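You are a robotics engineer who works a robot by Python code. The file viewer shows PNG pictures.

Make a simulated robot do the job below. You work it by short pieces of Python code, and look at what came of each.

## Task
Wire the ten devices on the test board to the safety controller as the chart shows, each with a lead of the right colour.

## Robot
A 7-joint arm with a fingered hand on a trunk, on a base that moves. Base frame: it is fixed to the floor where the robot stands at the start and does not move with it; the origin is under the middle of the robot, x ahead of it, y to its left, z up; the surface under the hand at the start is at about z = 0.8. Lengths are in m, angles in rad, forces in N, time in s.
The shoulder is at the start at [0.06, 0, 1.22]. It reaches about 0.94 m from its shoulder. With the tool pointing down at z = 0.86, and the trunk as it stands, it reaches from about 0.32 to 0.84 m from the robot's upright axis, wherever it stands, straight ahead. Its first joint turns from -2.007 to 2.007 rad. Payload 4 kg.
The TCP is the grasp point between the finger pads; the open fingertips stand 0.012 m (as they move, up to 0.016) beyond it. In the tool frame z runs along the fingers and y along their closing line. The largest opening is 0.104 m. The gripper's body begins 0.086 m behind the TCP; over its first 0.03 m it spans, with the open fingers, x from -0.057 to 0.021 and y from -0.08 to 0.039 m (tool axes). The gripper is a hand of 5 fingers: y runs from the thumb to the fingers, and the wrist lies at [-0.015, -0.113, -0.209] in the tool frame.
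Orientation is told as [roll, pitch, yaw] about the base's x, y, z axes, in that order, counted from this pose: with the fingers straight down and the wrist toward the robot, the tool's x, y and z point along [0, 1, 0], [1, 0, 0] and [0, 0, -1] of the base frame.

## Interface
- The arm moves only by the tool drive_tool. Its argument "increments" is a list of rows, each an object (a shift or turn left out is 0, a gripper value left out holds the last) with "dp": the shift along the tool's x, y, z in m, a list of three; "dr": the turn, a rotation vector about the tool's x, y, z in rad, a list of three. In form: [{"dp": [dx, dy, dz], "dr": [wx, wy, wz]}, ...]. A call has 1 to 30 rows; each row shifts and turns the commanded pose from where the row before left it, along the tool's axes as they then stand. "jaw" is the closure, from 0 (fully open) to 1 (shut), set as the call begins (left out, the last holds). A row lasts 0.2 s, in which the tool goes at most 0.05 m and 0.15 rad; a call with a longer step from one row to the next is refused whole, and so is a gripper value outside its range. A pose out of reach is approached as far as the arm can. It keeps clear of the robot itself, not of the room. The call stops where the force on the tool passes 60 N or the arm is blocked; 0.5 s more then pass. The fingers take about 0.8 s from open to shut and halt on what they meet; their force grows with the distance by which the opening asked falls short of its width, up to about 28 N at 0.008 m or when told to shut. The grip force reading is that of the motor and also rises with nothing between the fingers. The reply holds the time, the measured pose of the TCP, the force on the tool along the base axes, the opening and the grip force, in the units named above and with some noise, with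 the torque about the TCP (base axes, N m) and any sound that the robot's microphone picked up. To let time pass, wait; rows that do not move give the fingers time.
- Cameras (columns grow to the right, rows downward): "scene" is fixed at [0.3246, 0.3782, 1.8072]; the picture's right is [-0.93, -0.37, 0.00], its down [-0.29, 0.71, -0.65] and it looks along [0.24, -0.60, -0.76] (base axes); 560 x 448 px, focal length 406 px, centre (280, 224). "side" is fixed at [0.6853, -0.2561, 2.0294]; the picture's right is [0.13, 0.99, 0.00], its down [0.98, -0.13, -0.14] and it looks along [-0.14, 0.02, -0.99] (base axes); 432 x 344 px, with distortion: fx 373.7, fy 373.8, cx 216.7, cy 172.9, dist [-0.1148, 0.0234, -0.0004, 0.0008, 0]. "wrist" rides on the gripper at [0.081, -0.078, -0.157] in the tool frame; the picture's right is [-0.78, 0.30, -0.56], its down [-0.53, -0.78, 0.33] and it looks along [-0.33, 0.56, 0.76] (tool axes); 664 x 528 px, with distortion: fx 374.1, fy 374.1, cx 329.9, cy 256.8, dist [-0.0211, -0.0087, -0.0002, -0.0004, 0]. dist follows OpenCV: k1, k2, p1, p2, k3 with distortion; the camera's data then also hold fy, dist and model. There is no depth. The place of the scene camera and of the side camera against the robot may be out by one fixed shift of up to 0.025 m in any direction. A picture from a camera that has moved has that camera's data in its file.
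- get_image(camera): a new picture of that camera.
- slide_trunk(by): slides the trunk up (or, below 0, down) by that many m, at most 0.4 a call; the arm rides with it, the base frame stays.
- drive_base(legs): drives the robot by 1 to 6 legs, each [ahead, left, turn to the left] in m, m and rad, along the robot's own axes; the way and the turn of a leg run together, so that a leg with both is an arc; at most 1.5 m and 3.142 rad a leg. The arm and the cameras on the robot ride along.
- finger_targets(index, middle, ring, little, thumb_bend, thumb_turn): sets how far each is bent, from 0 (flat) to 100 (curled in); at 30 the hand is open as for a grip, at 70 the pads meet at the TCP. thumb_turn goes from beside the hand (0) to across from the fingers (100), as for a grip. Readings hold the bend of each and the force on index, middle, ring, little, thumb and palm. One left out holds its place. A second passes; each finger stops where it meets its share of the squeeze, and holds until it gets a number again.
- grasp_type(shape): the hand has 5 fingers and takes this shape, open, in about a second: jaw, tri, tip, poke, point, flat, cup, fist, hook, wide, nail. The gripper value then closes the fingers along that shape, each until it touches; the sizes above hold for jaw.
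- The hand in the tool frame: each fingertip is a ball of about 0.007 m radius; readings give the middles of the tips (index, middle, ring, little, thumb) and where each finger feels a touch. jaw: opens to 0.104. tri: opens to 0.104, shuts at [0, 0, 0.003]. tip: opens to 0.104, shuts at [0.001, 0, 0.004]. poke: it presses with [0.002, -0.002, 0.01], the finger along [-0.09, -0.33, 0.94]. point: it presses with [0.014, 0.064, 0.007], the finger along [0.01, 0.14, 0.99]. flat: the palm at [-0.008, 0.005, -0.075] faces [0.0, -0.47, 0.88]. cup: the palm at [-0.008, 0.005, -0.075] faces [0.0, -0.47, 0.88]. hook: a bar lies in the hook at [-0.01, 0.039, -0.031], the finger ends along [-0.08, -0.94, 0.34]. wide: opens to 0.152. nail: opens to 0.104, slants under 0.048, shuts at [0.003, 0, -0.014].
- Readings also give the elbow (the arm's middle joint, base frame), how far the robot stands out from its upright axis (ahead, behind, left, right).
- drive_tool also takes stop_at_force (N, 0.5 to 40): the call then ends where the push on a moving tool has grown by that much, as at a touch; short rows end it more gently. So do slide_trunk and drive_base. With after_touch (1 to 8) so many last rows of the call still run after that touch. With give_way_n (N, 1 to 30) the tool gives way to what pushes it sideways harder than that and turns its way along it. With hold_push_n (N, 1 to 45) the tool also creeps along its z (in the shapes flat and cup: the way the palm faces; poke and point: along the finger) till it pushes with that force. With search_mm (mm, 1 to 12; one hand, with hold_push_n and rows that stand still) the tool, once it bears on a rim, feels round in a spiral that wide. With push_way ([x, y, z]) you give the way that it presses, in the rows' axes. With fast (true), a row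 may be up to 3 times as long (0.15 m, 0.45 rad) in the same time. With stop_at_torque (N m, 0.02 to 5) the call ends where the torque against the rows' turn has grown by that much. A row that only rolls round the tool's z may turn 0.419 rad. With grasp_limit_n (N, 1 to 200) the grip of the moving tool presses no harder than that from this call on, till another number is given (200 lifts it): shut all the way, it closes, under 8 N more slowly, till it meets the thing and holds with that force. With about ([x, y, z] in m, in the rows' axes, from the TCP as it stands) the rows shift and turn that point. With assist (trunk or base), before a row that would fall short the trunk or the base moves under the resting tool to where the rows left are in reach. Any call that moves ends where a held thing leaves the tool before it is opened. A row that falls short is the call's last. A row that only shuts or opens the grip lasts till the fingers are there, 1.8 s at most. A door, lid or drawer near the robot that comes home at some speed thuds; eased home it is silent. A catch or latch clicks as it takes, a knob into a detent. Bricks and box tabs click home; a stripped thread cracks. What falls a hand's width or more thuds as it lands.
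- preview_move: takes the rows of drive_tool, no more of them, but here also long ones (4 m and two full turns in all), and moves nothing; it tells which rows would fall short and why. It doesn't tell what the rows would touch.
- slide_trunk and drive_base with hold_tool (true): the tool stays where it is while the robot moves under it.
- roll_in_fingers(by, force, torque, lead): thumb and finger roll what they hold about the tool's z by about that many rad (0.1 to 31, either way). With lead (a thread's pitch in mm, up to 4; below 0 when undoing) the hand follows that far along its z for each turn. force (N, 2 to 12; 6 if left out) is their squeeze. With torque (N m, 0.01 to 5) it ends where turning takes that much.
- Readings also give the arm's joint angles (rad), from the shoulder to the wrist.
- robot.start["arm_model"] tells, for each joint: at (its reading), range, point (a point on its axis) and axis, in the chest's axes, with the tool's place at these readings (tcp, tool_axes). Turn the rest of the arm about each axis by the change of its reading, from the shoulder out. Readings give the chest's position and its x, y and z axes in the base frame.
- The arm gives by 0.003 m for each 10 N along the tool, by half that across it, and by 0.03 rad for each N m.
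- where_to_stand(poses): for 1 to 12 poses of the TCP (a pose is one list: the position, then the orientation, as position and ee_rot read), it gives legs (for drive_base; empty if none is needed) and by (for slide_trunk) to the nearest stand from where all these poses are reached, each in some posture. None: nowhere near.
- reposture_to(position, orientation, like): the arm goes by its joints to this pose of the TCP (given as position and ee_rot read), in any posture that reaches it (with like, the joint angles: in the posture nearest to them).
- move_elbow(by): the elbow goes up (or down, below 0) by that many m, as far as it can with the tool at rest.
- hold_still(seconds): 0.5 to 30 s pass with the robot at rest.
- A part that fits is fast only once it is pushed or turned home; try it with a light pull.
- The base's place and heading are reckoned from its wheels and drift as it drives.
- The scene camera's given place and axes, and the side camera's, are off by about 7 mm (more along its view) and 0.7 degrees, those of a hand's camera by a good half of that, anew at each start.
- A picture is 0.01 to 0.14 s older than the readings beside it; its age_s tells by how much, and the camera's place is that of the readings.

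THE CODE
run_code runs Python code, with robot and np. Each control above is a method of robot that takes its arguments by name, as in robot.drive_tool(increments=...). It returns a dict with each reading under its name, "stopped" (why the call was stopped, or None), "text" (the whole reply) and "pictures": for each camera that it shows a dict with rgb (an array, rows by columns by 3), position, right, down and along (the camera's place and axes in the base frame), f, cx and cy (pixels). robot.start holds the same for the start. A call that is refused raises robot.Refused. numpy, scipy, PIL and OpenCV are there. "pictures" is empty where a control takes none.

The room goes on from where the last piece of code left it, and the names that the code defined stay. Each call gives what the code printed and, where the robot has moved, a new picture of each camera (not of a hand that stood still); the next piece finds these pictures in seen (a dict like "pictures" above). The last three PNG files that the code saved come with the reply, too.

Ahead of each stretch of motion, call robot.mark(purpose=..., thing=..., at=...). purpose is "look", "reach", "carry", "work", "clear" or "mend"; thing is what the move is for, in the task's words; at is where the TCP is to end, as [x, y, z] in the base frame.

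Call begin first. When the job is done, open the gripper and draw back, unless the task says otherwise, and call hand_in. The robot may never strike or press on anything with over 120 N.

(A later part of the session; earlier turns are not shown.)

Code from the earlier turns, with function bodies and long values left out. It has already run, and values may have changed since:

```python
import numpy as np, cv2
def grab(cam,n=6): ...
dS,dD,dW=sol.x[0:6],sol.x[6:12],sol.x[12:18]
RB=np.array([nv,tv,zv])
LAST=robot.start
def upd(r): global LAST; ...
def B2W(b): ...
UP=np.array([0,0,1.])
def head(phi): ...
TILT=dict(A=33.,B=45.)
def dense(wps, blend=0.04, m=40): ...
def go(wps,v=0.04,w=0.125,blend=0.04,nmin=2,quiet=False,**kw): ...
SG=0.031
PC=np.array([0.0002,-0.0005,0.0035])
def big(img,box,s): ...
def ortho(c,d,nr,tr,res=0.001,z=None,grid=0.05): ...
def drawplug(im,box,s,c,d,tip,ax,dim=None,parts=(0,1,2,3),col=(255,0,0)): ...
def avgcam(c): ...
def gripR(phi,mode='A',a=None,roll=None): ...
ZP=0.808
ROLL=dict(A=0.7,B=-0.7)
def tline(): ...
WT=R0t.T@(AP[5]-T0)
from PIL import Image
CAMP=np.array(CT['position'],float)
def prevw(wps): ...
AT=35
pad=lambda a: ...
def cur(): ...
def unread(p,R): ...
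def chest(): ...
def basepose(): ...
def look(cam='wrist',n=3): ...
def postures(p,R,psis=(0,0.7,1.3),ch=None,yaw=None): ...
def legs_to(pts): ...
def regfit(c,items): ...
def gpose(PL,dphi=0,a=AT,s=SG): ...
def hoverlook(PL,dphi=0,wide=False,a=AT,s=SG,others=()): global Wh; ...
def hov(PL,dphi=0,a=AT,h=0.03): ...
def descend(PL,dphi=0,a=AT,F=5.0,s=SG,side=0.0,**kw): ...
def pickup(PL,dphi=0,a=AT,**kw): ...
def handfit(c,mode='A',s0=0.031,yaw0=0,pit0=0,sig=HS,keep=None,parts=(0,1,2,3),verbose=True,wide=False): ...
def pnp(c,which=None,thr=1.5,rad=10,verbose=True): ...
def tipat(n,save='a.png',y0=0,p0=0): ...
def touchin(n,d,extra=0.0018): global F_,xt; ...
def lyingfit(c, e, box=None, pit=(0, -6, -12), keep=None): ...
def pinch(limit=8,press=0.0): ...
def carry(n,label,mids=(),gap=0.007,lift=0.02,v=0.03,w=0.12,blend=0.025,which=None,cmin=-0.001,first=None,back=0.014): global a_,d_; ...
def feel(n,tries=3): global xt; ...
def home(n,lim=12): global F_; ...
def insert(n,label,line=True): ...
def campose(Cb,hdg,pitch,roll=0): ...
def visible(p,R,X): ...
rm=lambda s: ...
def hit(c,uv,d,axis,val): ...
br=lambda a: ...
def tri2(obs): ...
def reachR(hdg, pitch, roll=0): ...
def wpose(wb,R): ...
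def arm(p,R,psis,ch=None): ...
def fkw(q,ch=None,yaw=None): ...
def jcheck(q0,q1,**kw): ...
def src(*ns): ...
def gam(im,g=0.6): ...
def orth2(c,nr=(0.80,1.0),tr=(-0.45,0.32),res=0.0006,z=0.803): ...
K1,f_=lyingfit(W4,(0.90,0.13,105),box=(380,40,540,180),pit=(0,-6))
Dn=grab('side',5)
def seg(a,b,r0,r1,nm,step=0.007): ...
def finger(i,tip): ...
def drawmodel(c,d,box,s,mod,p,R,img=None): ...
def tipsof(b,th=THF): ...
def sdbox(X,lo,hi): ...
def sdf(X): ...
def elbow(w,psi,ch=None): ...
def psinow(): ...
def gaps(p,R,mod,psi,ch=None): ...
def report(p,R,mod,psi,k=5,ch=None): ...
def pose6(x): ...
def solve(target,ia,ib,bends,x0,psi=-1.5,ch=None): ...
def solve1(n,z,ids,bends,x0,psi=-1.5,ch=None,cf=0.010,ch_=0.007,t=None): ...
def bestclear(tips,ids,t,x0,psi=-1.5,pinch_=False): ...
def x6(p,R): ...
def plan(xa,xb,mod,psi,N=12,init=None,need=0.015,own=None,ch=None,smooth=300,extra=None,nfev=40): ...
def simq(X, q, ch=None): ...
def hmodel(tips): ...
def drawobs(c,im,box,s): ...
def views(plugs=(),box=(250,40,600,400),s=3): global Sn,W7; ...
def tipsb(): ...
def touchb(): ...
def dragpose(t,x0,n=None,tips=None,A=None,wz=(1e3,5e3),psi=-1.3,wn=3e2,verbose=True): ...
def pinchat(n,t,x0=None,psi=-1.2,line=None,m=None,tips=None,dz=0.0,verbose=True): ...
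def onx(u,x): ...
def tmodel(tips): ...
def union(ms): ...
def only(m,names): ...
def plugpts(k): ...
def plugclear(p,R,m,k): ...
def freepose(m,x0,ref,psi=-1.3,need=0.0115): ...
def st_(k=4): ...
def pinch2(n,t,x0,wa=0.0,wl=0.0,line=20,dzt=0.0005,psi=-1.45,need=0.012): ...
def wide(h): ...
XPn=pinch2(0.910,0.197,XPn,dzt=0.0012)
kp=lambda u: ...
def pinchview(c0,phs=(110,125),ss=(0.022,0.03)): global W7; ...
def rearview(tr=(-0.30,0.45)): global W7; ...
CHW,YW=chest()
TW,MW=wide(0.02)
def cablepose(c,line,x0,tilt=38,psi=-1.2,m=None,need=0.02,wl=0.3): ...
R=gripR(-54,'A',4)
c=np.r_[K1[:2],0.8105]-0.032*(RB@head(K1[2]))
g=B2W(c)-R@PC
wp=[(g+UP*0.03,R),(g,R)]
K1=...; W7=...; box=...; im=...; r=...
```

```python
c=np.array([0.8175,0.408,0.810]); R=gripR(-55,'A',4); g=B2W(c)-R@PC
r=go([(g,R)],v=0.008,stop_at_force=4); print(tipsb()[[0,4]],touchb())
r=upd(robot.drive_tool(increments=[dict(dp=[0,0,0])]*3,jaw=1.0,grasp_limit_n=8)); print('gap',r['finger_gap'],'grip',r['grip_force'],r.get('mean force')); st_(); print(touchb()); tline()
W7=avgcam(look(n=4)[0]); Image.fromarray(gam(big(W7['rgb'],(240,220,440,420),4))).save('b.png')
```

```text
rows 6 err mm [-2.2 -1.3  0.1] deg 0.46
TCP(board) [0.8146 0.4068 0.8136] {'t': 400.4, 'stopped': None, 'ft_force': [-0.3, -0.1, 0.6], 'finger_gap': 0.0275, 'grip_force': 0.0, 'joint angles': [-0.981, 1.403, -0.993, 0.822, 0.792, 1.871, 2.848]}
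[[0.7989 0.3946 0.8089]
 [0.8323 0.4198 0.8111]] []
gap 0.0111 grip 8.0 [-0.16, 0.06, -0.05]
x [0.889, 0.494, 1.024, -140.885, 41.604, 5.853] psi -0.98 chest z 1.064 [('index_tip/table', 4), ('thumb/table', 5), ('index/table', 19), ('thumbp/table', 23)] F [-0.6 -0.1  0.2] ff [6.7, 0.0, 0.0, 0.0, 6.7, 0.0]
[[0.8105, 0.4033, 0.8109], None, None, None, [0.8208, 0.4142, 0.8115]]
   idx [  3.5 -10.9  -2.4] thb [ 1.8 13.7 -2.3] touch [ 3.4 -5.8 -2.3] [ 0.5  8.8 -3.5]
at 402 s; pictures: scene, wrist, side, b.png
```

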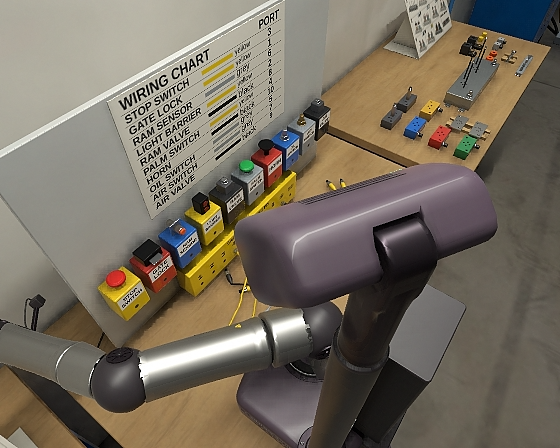

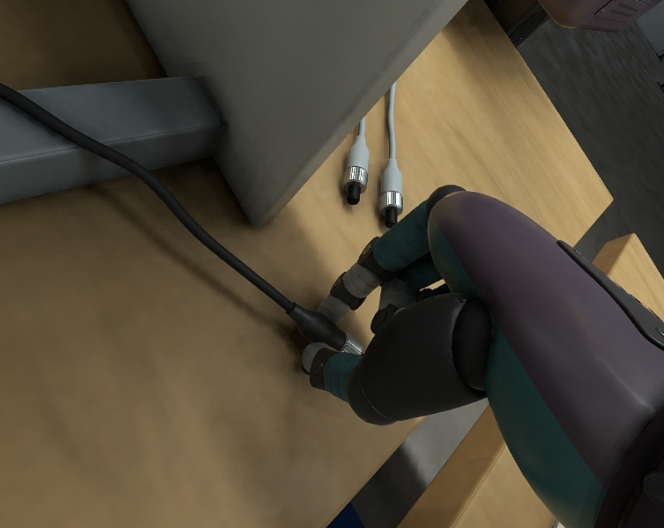

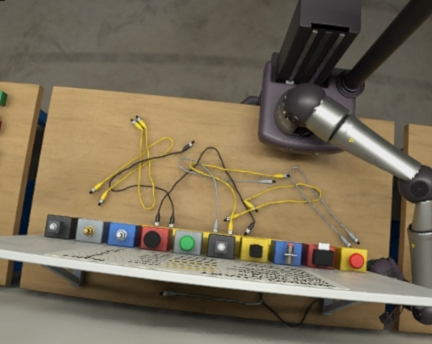

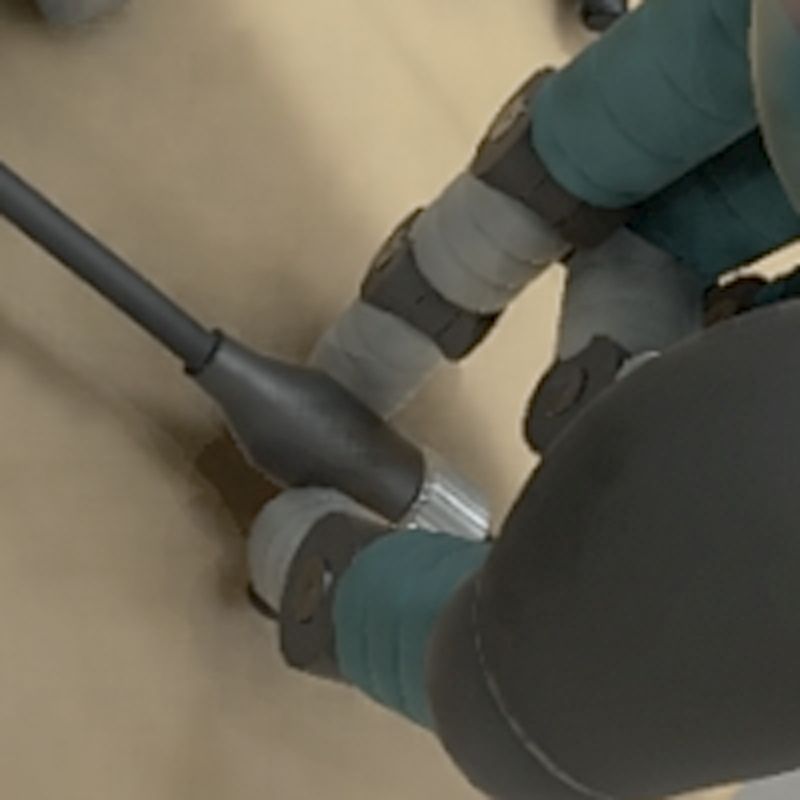

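```python
def rear(): 
    global Dn; Dn=grab('side',6); k=dict(Dn); k['rgb']=gam(Dn['rgb'],0.6); return ortho(k,dD,(0.89,1.02),(-0.30,0.36),0.0006)
strips=[rear()]; MC=tmodel(np.array(LAST['fingertips']))
def tow(n,t,hd_,z=0.828,a=4):
    R=gripR(hd_,'A',a); tg=(B2W((n,t,z))-R@PC,R); w=min([(report(p,R_,MC,-1.0,1)[0][::-1]) for p,R_ in dense([cur(),tg],m=5)[2:]]); print(w)
    if w[0]<7: return
    r=go([tg],v=0.012,w=0.08); st_(); tline(); strips.append(rear()); Image.fromarray(np.vstack(strips[-4:])).save('a.png')
robot.mark(purpose='work',thing='grey lead behind the board, towed by the black lead',at=[float(x) for x in B2W((0.66,0.42,0.83))])
tow(0.745,0.418,-35)
```

```text
(10, 'index_tip/table')
rows 8 err mm [ 0.8  0.2 -2.3] deg 0.16
TCP(board) [0.7451 0.418  0.8292] {'t': 404.3, 'stopped': None, 'ft_force': [-0.7, -0.3, -0.2], 'finger_gap': 0.0111, 'grip_force': 7.4, 'joint angles': [-1.29, 1.295, -1.042, 1.178, 0.653, 1.688, 2.538]}
x [0.784, 0.526, 1.038, -120.086, 41.514, 6.381] psi -0.98 chest z 1.064 [('index_tip/table', 18), ('thumb/table', 20), ('wrist/sign', 22), ('forearm/sign', 31)] F [-0.6 -0.5 -0.2] ff [6.5, 0.1, 0.1, 0.0, 6.5, 0.1]
   idx [  3.5 -10.9  -2.4] thb [ 1.8 13.7 -2.3] touch [ 3.5 -6.1 -2.8] [ 0.9  8.7 -2.7]
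at 405 s; pictures: scene, wrist, side, a.png
```

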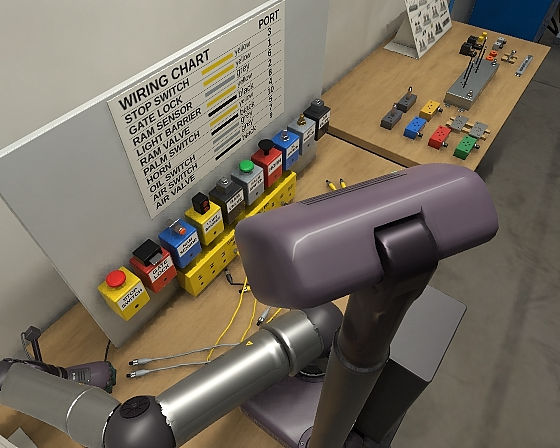

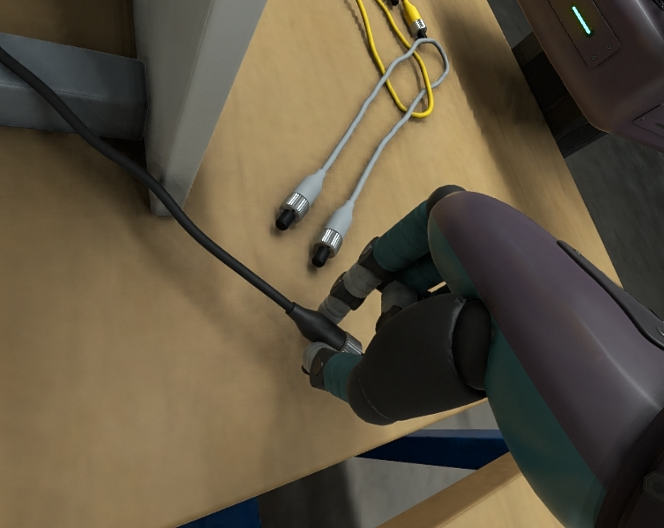

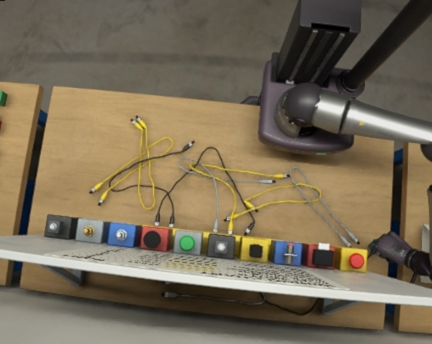

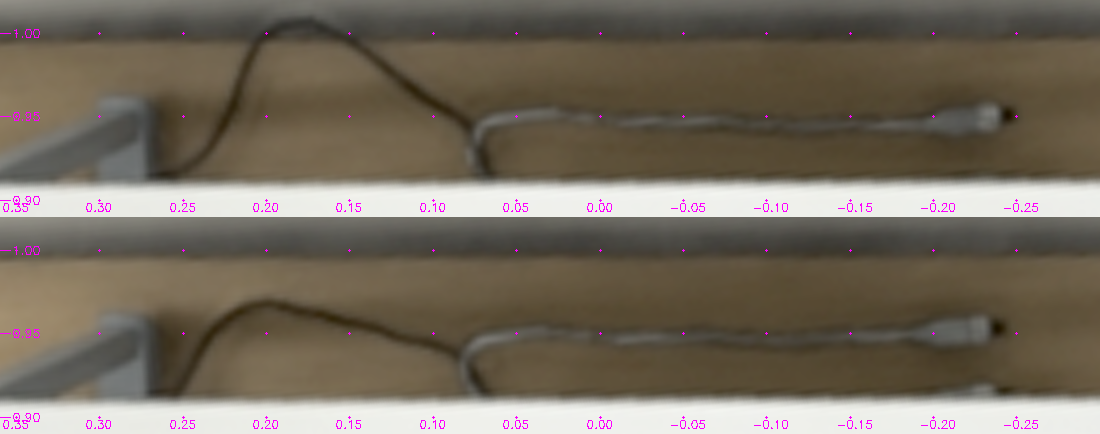

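```python
tow(0.692,0.42,-24)
```

```text
(15, 'wrist/sign')
rows 7 err mm [-0.5 -1.3  2.1] deg 0.28
TCP(board) [0.6909 0.4183 0.8336] {'t': 406.5, 'stopped': None, 'ft_force': [0.1, 0.1, -0.4], 'finger_gap': 0.0111, 'grip_force': 7.5, 'joint angles': [-1.484, 1.22, -1.038, 1.391, 0.585, 1.559, 2.424]}
x [0.709, 0.533, 1.042, -109.172, 41.224, 6.424] psi -0.94 chest z 1.064 [('wrist/sign', 15), ('index_tip/table', 23), ('thumb/table', 24), ('forearm/sign', 24)] F [ 0.1  0.1 -0.4] ff [6.4, 0.0, 0.0, 0.0, 6.5, 0.1]
   idx [  3.5 -10.9  -2.4] thb [ 1.8 13.7 -2.3] touch [ 3.  -5.3 -2.7] [ 0.7  9.3 -3.4]
at 406 s; pictures: scene, wrist, side, a.png
```

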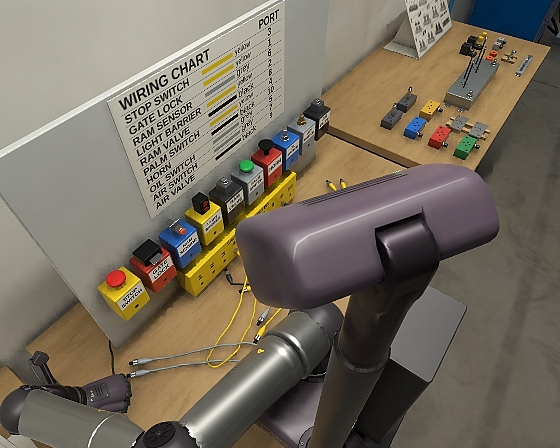

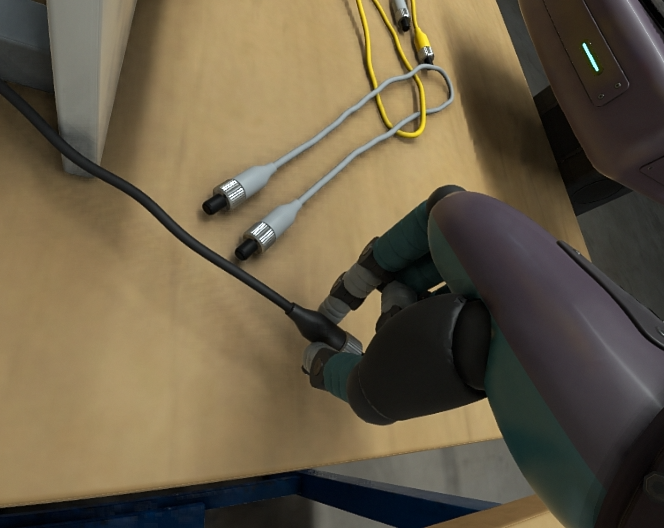

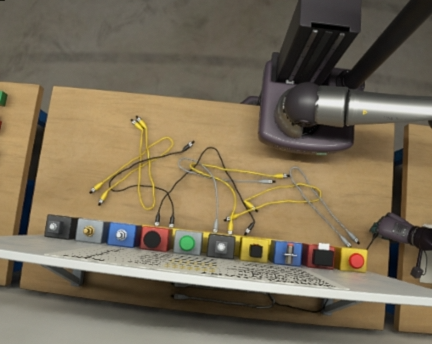

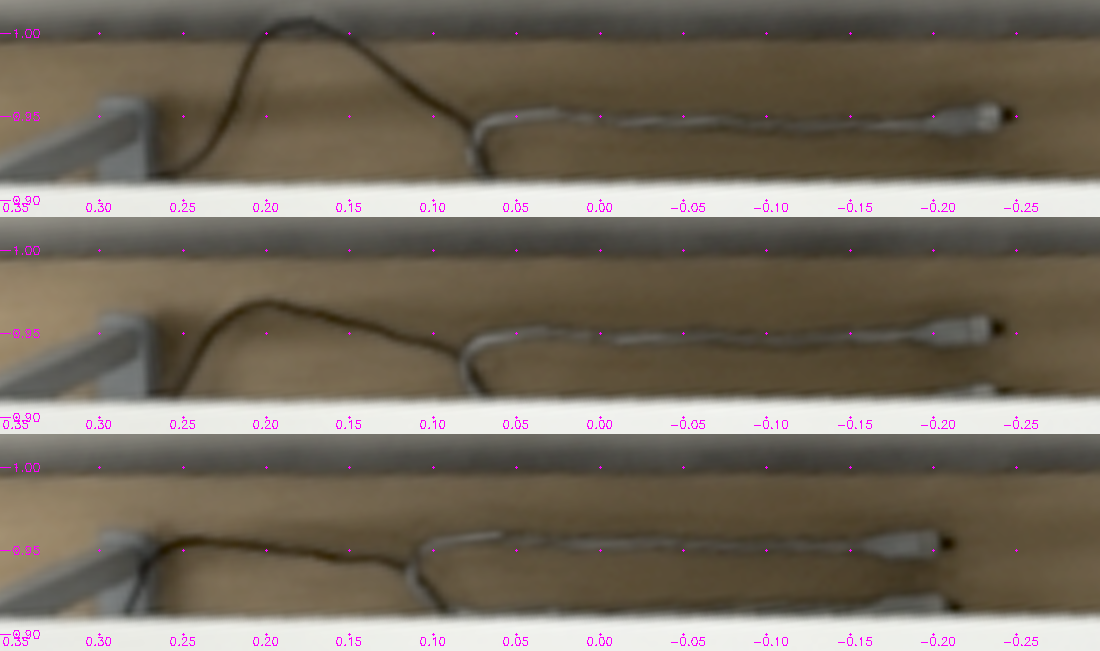

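```python
tow(0.645,0.42,-18)
```

```text
(14, 'wrist/sign')
rows 6 err mm [ 1.3 -0.1 -0.5] deg 0.27
TCP(board) [0.6457 0.4196 0.831 ] {'t': 408.0, 'stopped': None, 'ft_force': [0.8, -0.2, 0.0], 'finger_gap': 0.0126, 'grip_force': 8.3, 'joint angles': [-1.632, 1.178, -1.042, 1.529, 0.567, 1.485, 2.384]}
x [0.652, 0.535, 1.04, -103.068, 41.243, 6.12] psi -0.93 chest z 1.063 [('wrist/sign', 13), ('index_tip/table', 20), ('thumb/table', 22), ('forearm/sign', 22)] F [0.8 0.  0. ] ff [7.0, 0.0, 0.1, 0.0, 6.9, 0.1]
   idx [  4.4 -10.   -2.5] thb [ 1.3 14.  -1.7] touch [ 3.1 -7.4 -1.1] [ 1.6  7.1 -2.5]
at 408 s; pictures: scene, wrist, side, a.png
```

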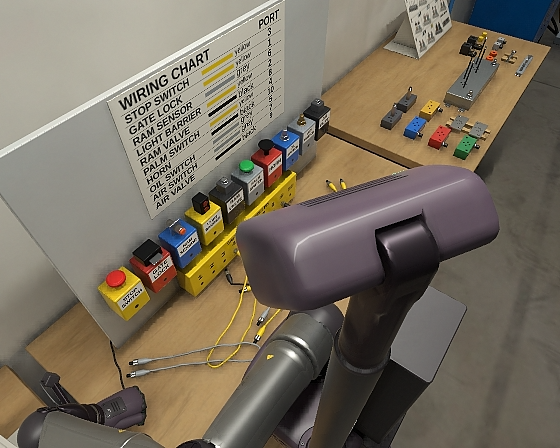

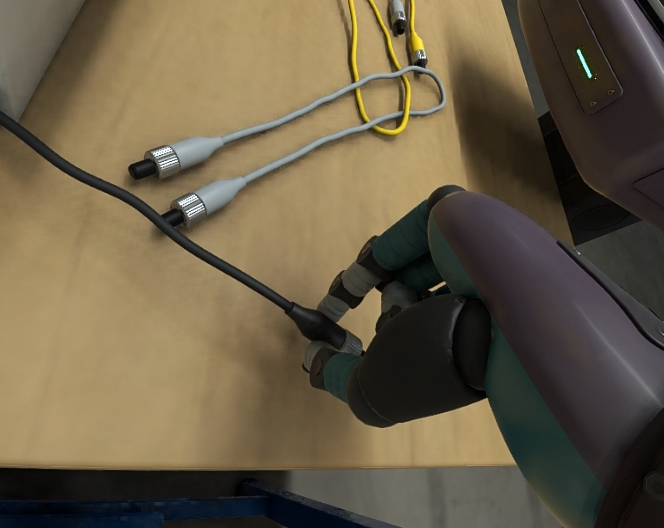

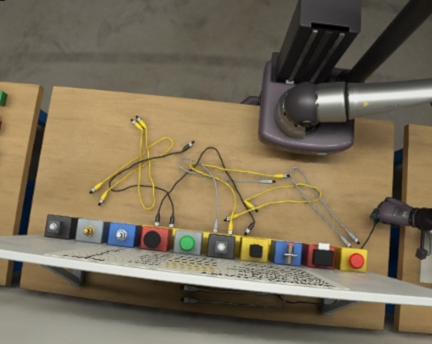

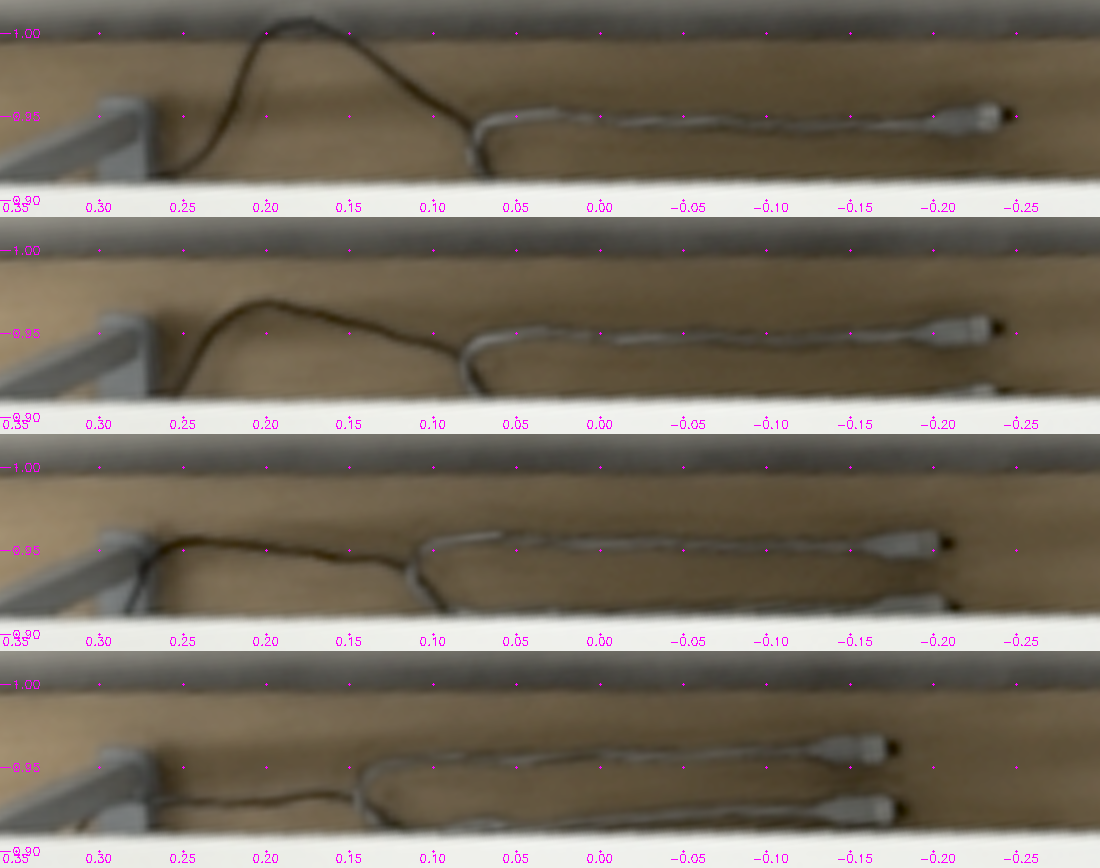

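```python
tow(0.60,0.42,-14)
TW,MW=wide(0.018)
for c in ((0.92,0.19),(0.935,0.19),(0.945,0.18),(0.945,0.195),(0.93,0.21)): pinchat(*c,x0=XPn,psi=-1.4,m=MW,tips=TW,dz=0.008)
```

```text
(20, 'index_tip/table')
rows 6 err mm [-0.9  1.2 -1.4] deg 0.39
TCP(board) [0.5985 0.4208 0.8301] {'t': 410.1, 'stopped': None, 'ft_force': [0.1, 0.6, -0.3], 'finger_gap': 0.0126, 'grip_force': 7.0, 'joint angles': [-1.765, 1.129, -1.031, 1.639, 0.562, 1.431, 2.396]}
x [0.597, 0.534, 1.04, -99.244, 41.814, 6.184] psi -0.90 chest z 1.063 [('index_tip/table', 19), ('thumb/table', 21), ('index/table', 34), ('thumbp/table', 39)] F [-0.   0.6 -0.3] ff [6.9, 0.1, 0.1, 0.0, 6.8, 0.1]
   idx [  4.4 -10.   -2.5] thb [ 1.3 14.  -1.7] touch [ 3.7 -7.5 -2.9] [ 1.1  7.7 -2.5]
(0.92, 0.19) [0.868, 0.383, 0.952, -96.544, 24.478, 50.727] at [0.92  0.19  0.817] dz -1 line 54 [('flange/diag', 9), ('cam/diag', 9), ('mount/diag', 9), ('palm/board', 10)]
(0.935, 0.19) [0.86, 0.382, 0.942, -90.158, 22.168, 52.677] at [0.935 0.19  0.817] dz -2 line 59 [('flange/diag', 10), ('cam/diag', 10), ('palm/diag', 10), ('neck/diag', 10)]
(0.945, 0.18) [0.86, 0.379, 0.924, -87.726, 17.527, 54.429] at [0.945 0.18  0.817] dz -4 line 61 [('palm/foot', 7), ('flange/diag', 8), ('forearm/board', 8), ('palm/diag', 8)]
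(0.945, 0.195) [0.856, 0.38, 0.944, -86.27, 23.147, 53.745] at [0.945 0.195 0.817] dz -1 line 63 [('thenar/diag', 7), ('palm/diag', 7), ('thumbp/diag', 8), ('neck/diag', 8)]
(0.93, 0.21) [0.851, 0.378, 0.97, -88.221, 30.0, 49.814] at [0.93  0.209 0.816] dz 1 line 62 [('thenar/diag', 0), ('thumbp/diag', 1), ('flange/board', 6), ('forearm/board', 6)]
at 410 s; pictures: scene, wrist, side, a.png
```

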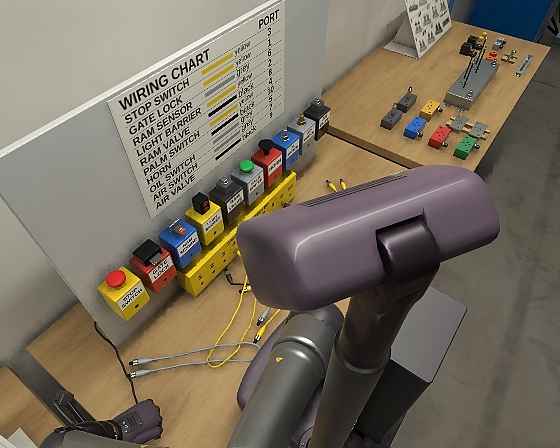

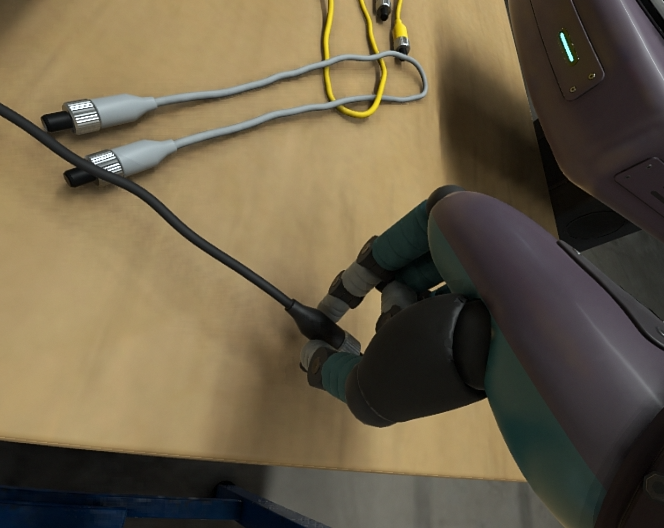

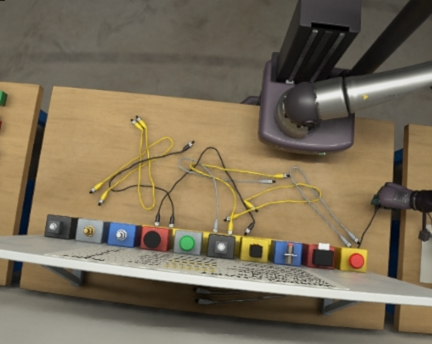

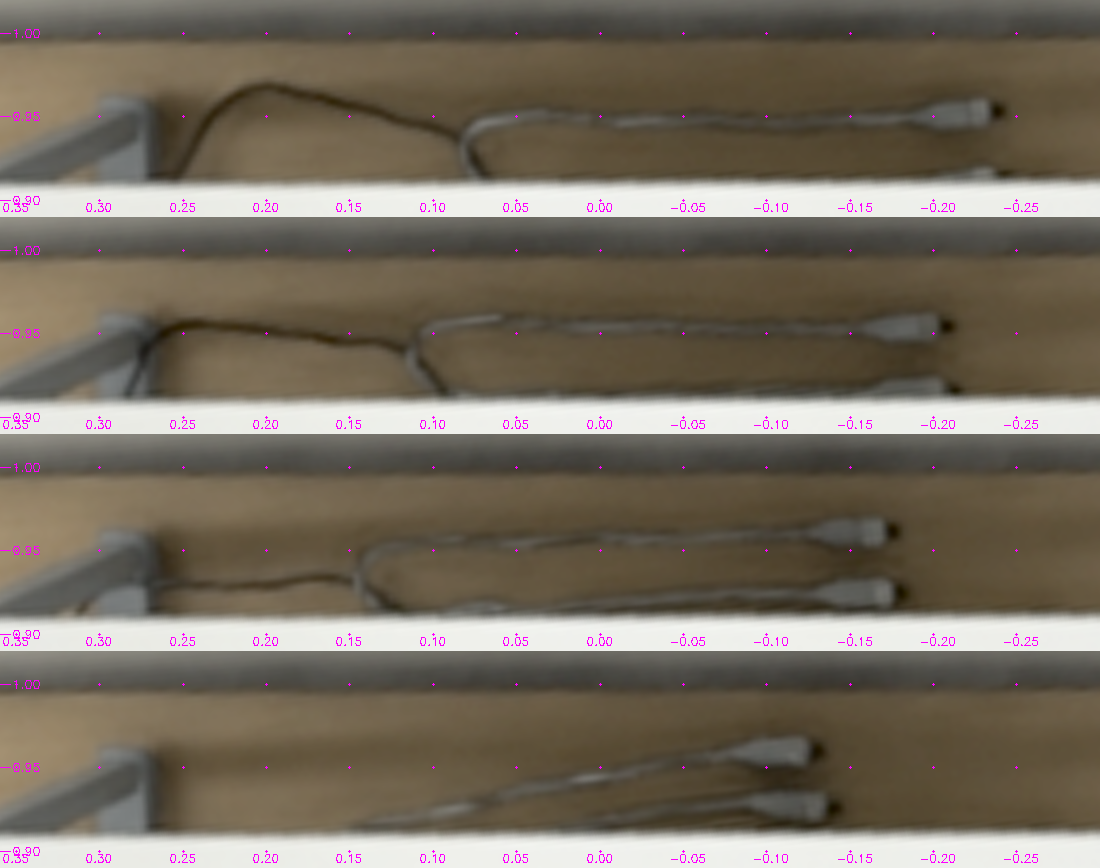

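```python
CHW,YW=chest(); Sn=grab('scene',5); print('cable at the board edge',hit(Sn,(96,322),dS,1,0.345),hit(Sn,(96,322),dS,0,0.81))
X_=[x6(B2W(c)-gripR(h,'A',4)@PC,gripR(h,'A',4)) for c,h in (((0.575,0.40,0.93),-12),((0.545,0.385,0.95),-8),((0.51,0.37,0.95),-5),((0.47,0.37,0.95),-5))]
for q_,s_ in simq(X_,np.array(LAST['joint angles'])): print(q_.round(2),round(s_,2))
tow(0.572,0.40,-12,z=0.93)
def edgeview():
    global Sn; Sn=grab('scene',5); Image.fromarray(gam(big(Sn['rgb'],(50,270,190,420),6),0.8)).save('b.png')
edgeview()
```

```text
cable at the board edge [0.79  0.345 0.975] [0.81  0.342 0.946]
[-1.92  0.91 -1.19  1.73  0.4   1.56  2.37] -0.84
[-2.06  0.83 -1.25  1.82  0.34  1.55  2.37] -0.8
[-2.21  0.78 -1.29  1.92  0.32  1.52  2.4 ] -0.77
[-2.34  0.76 -1.3   1.96  0.35  1.55  2.48] -0.76
(60, 'index_tip/table')
rows 11 err mm [-0.9 -1.2  0.9] deg 0.29
TCP(board) [0.5705 0.3984 0.9344] {'t': 414.0, 'stopped': None, 'ft_force': [0.7, 0.7, -0.2], 'finger_gap': 0.0128, 'grip_force': 8.4, 'joint angles': [-1.653, 0.634, -0.705, 1.737, 0.094, 1.48, 2.702]}
x [0.565, 0.514, 1.143, -97.327, 41.195, 5.962] psi -0.39 chest z 1.064 [('cam/sign', 104), ('mount/sign', 109), ('flange/sign', 121), ('wrist/sign', 123)] F [ 0.5  0.8 -0.2] ff [6.5, 0.0, 0.1, 0.0, 6.4, 0.1]
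   idx [  3.1 -10.7  -2.8] thb [ 1.3 14.  -1.7] touch [ 2.5 -6.8 -2.6] [ 2.   8.3 -2.4]
at 414 s; pictures: scene, wrist, side, a.png, b.png
```

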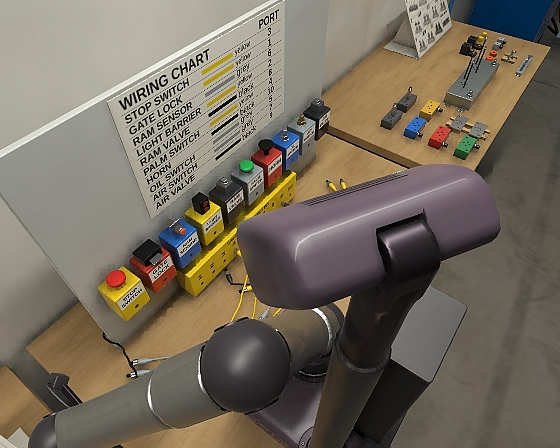

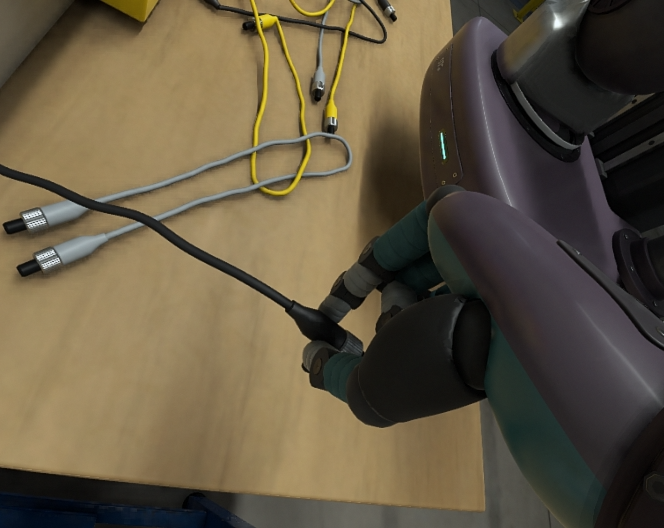

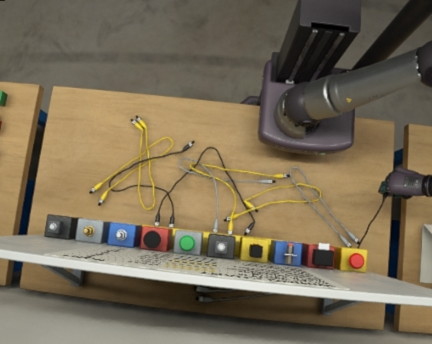

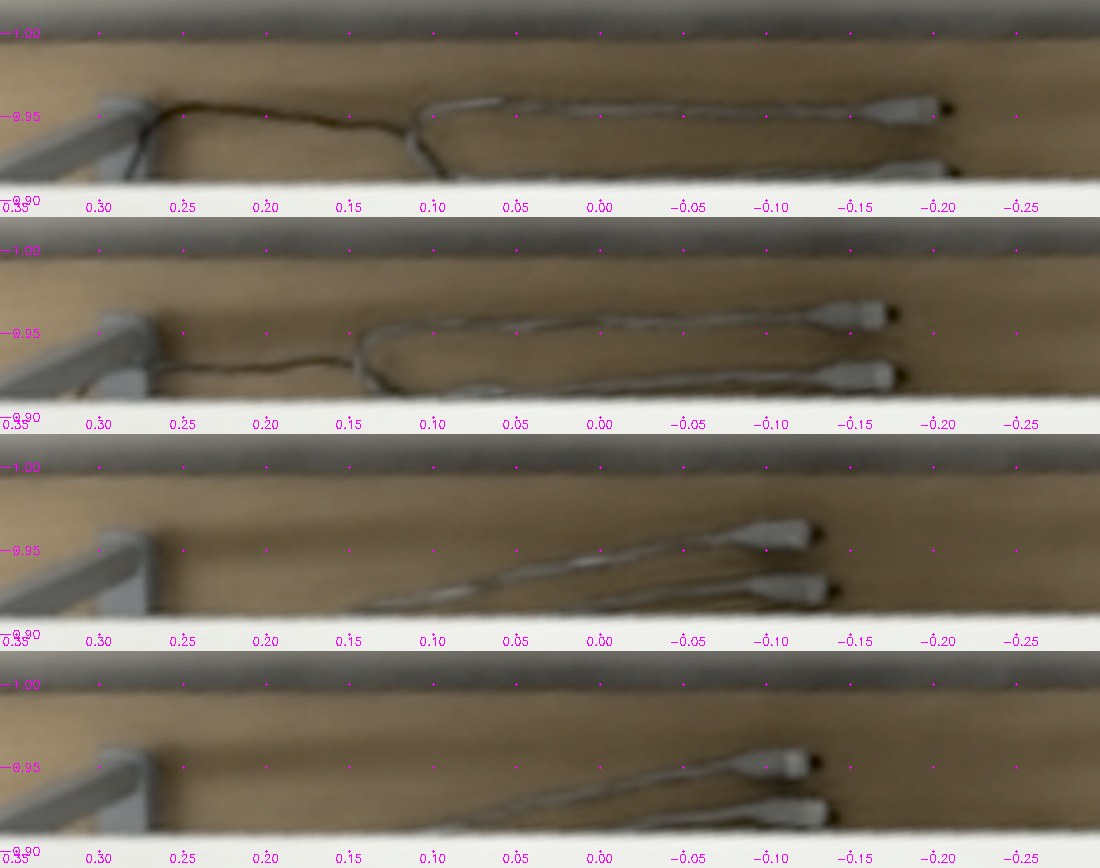

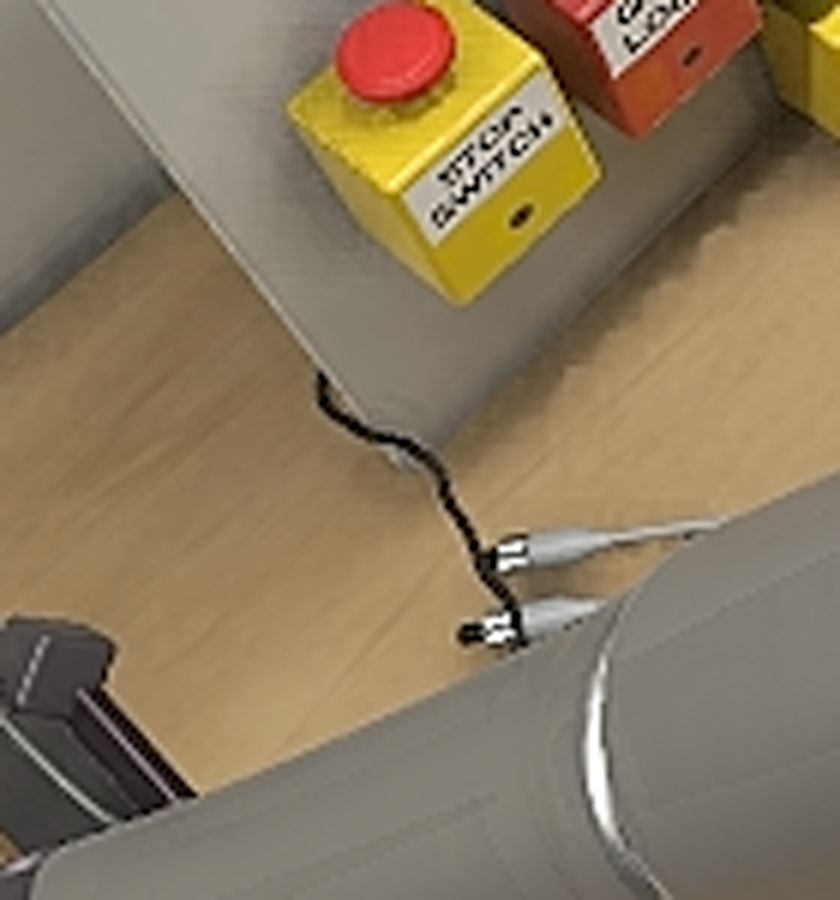

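```python
tow(0.535,0.40,-10,z=0.935); edgeview()
```

```text
(103, 'cam/sign')
rows 5 err mm [ 0.3  1.5 -0.9] deg 0.61
TCP(board) [0.5348 0.401  0.9376] {'t': 415.4, 'stopped': None, 'ft_force': [0.6, -0.1, 0.9], 'finger_gap': 0.0128, 'grip_force': 8.1, 'joint angles': [-1.703, 0.565, -0.63, 1.791, 0.066, 1.471, 2.803]}
x [0.524, 0.516, 1.146, -95.053, 41.364, 6.9] psi -0.32 chest z 1.065 [('cam/sign', 103), ('mount/sign', 113), ('index_tip/table', 127), ('thumb/table', 129)] F [0.6 0.  0.9] ff [6.5, 0.0, 0.0, 0.0, 6.6, 0.1]
   idx [  3.1 -10.7  -2.8] thb [ 1.3 14.  -1.7] touch [ 2.5 -7.2 -1.3] [ 2.   7.3 -2.6]
at 416 s; pictures: scene, wrist, side, a.png, b.png
```

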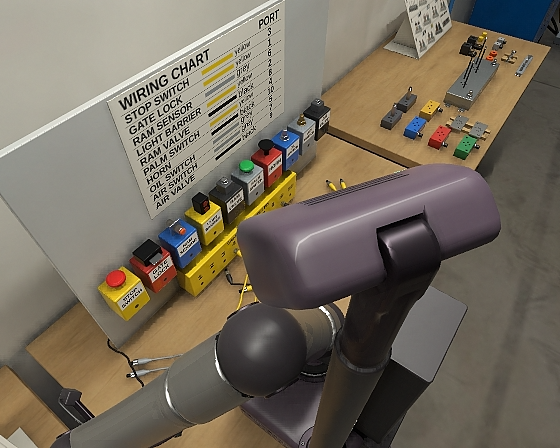

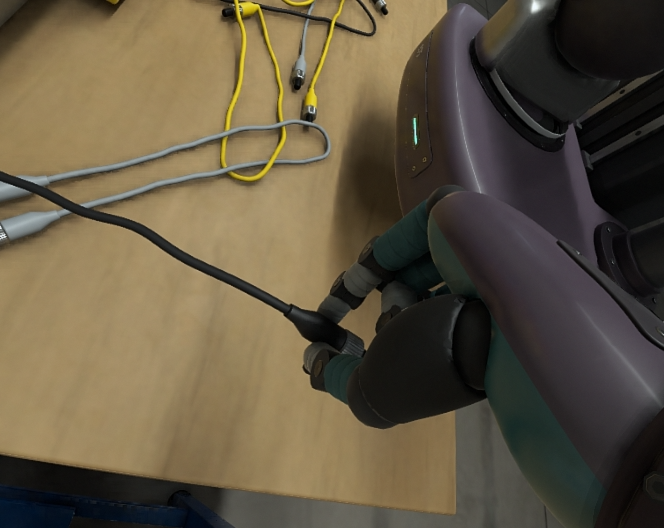

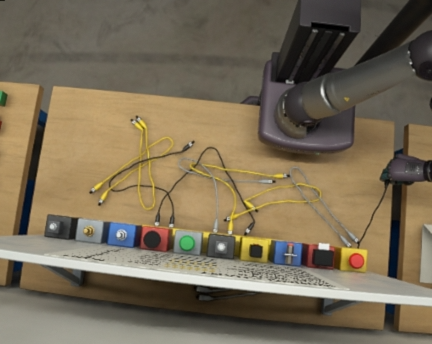

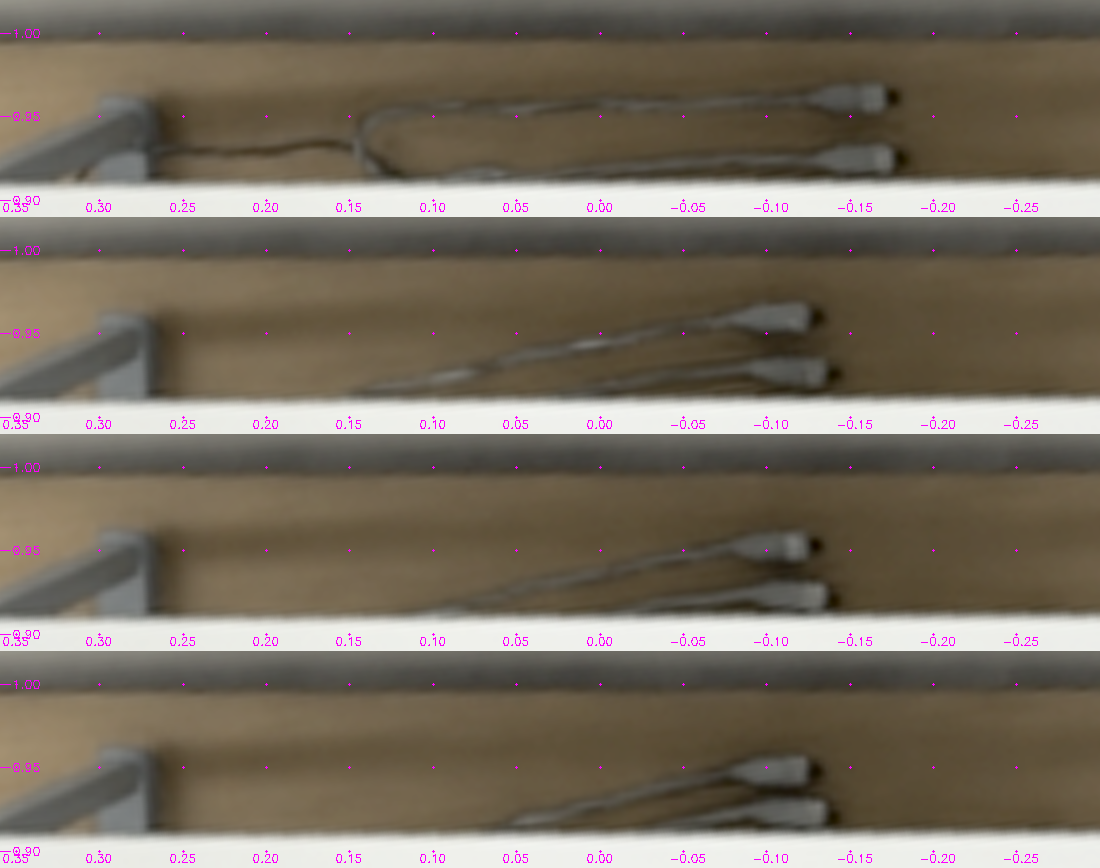

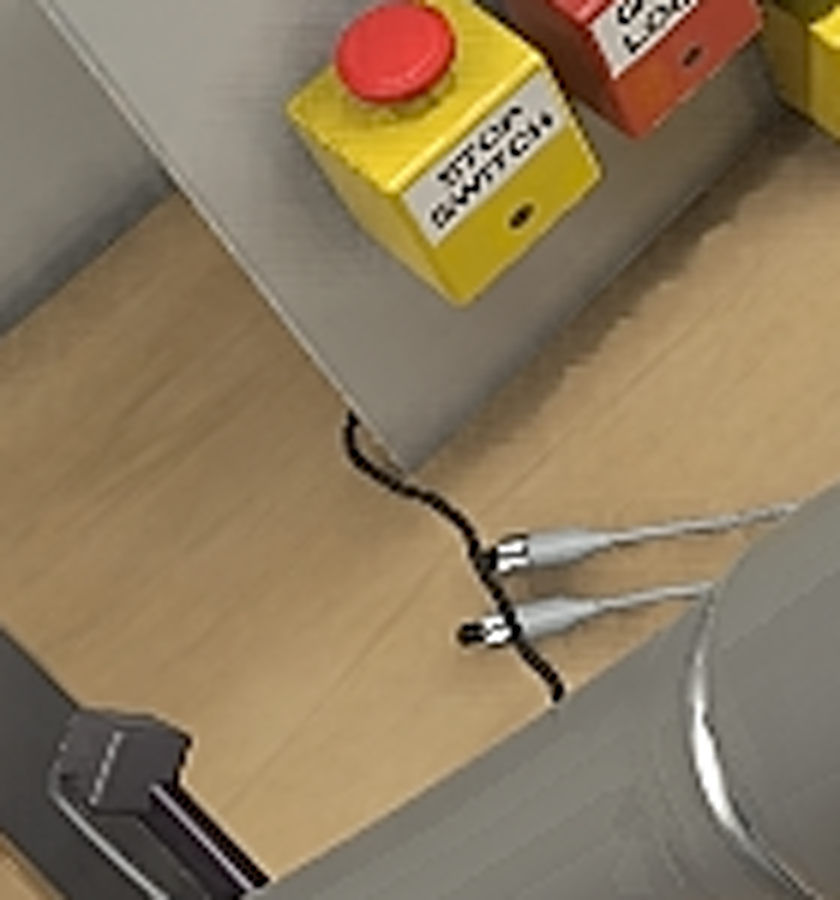

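```python
tow(0.515,0.45,-15,z=1.0); edgeview()
```

```text
(98, 'cam/sign')
rows 9 err mm [ 1.5 -1.8  2.1] deg 0.66
TCP(board) [0.5159 0.4478 1.0056] {'t': 418.2, 'stopped': None, 'ft_force': [0.7, -0.1, -1.0], 'finger_gap': 0.0118, 'grip_force': 7.8, 'joint angles': [-1.688, 0.541, -0.586, 1.569, 0.105, 1.721, 2.911]}
x [0.517, 0.561, 1.215, -100.229, 41.789, 5.641] psi -0.29 chest z 1.067 [('cam/sign', 114), ('mount/sign', 125), ('thumbp/sign', 170), ('thumb/sign', 170)] F [ 0.7  0.1 -1. ] ff [6.6, 0.0, 0.0, 0.1, 6.7, 0.0]
   idx [  3.1 -10.7  -2.8] thb [ 1.6 14.  -2.5] touch [ 2.4 -5.9 -2.4] [ 1.7  9.  -2. ]
at 419 s; pictures: scene, wrist, side, a.png, b.png
```

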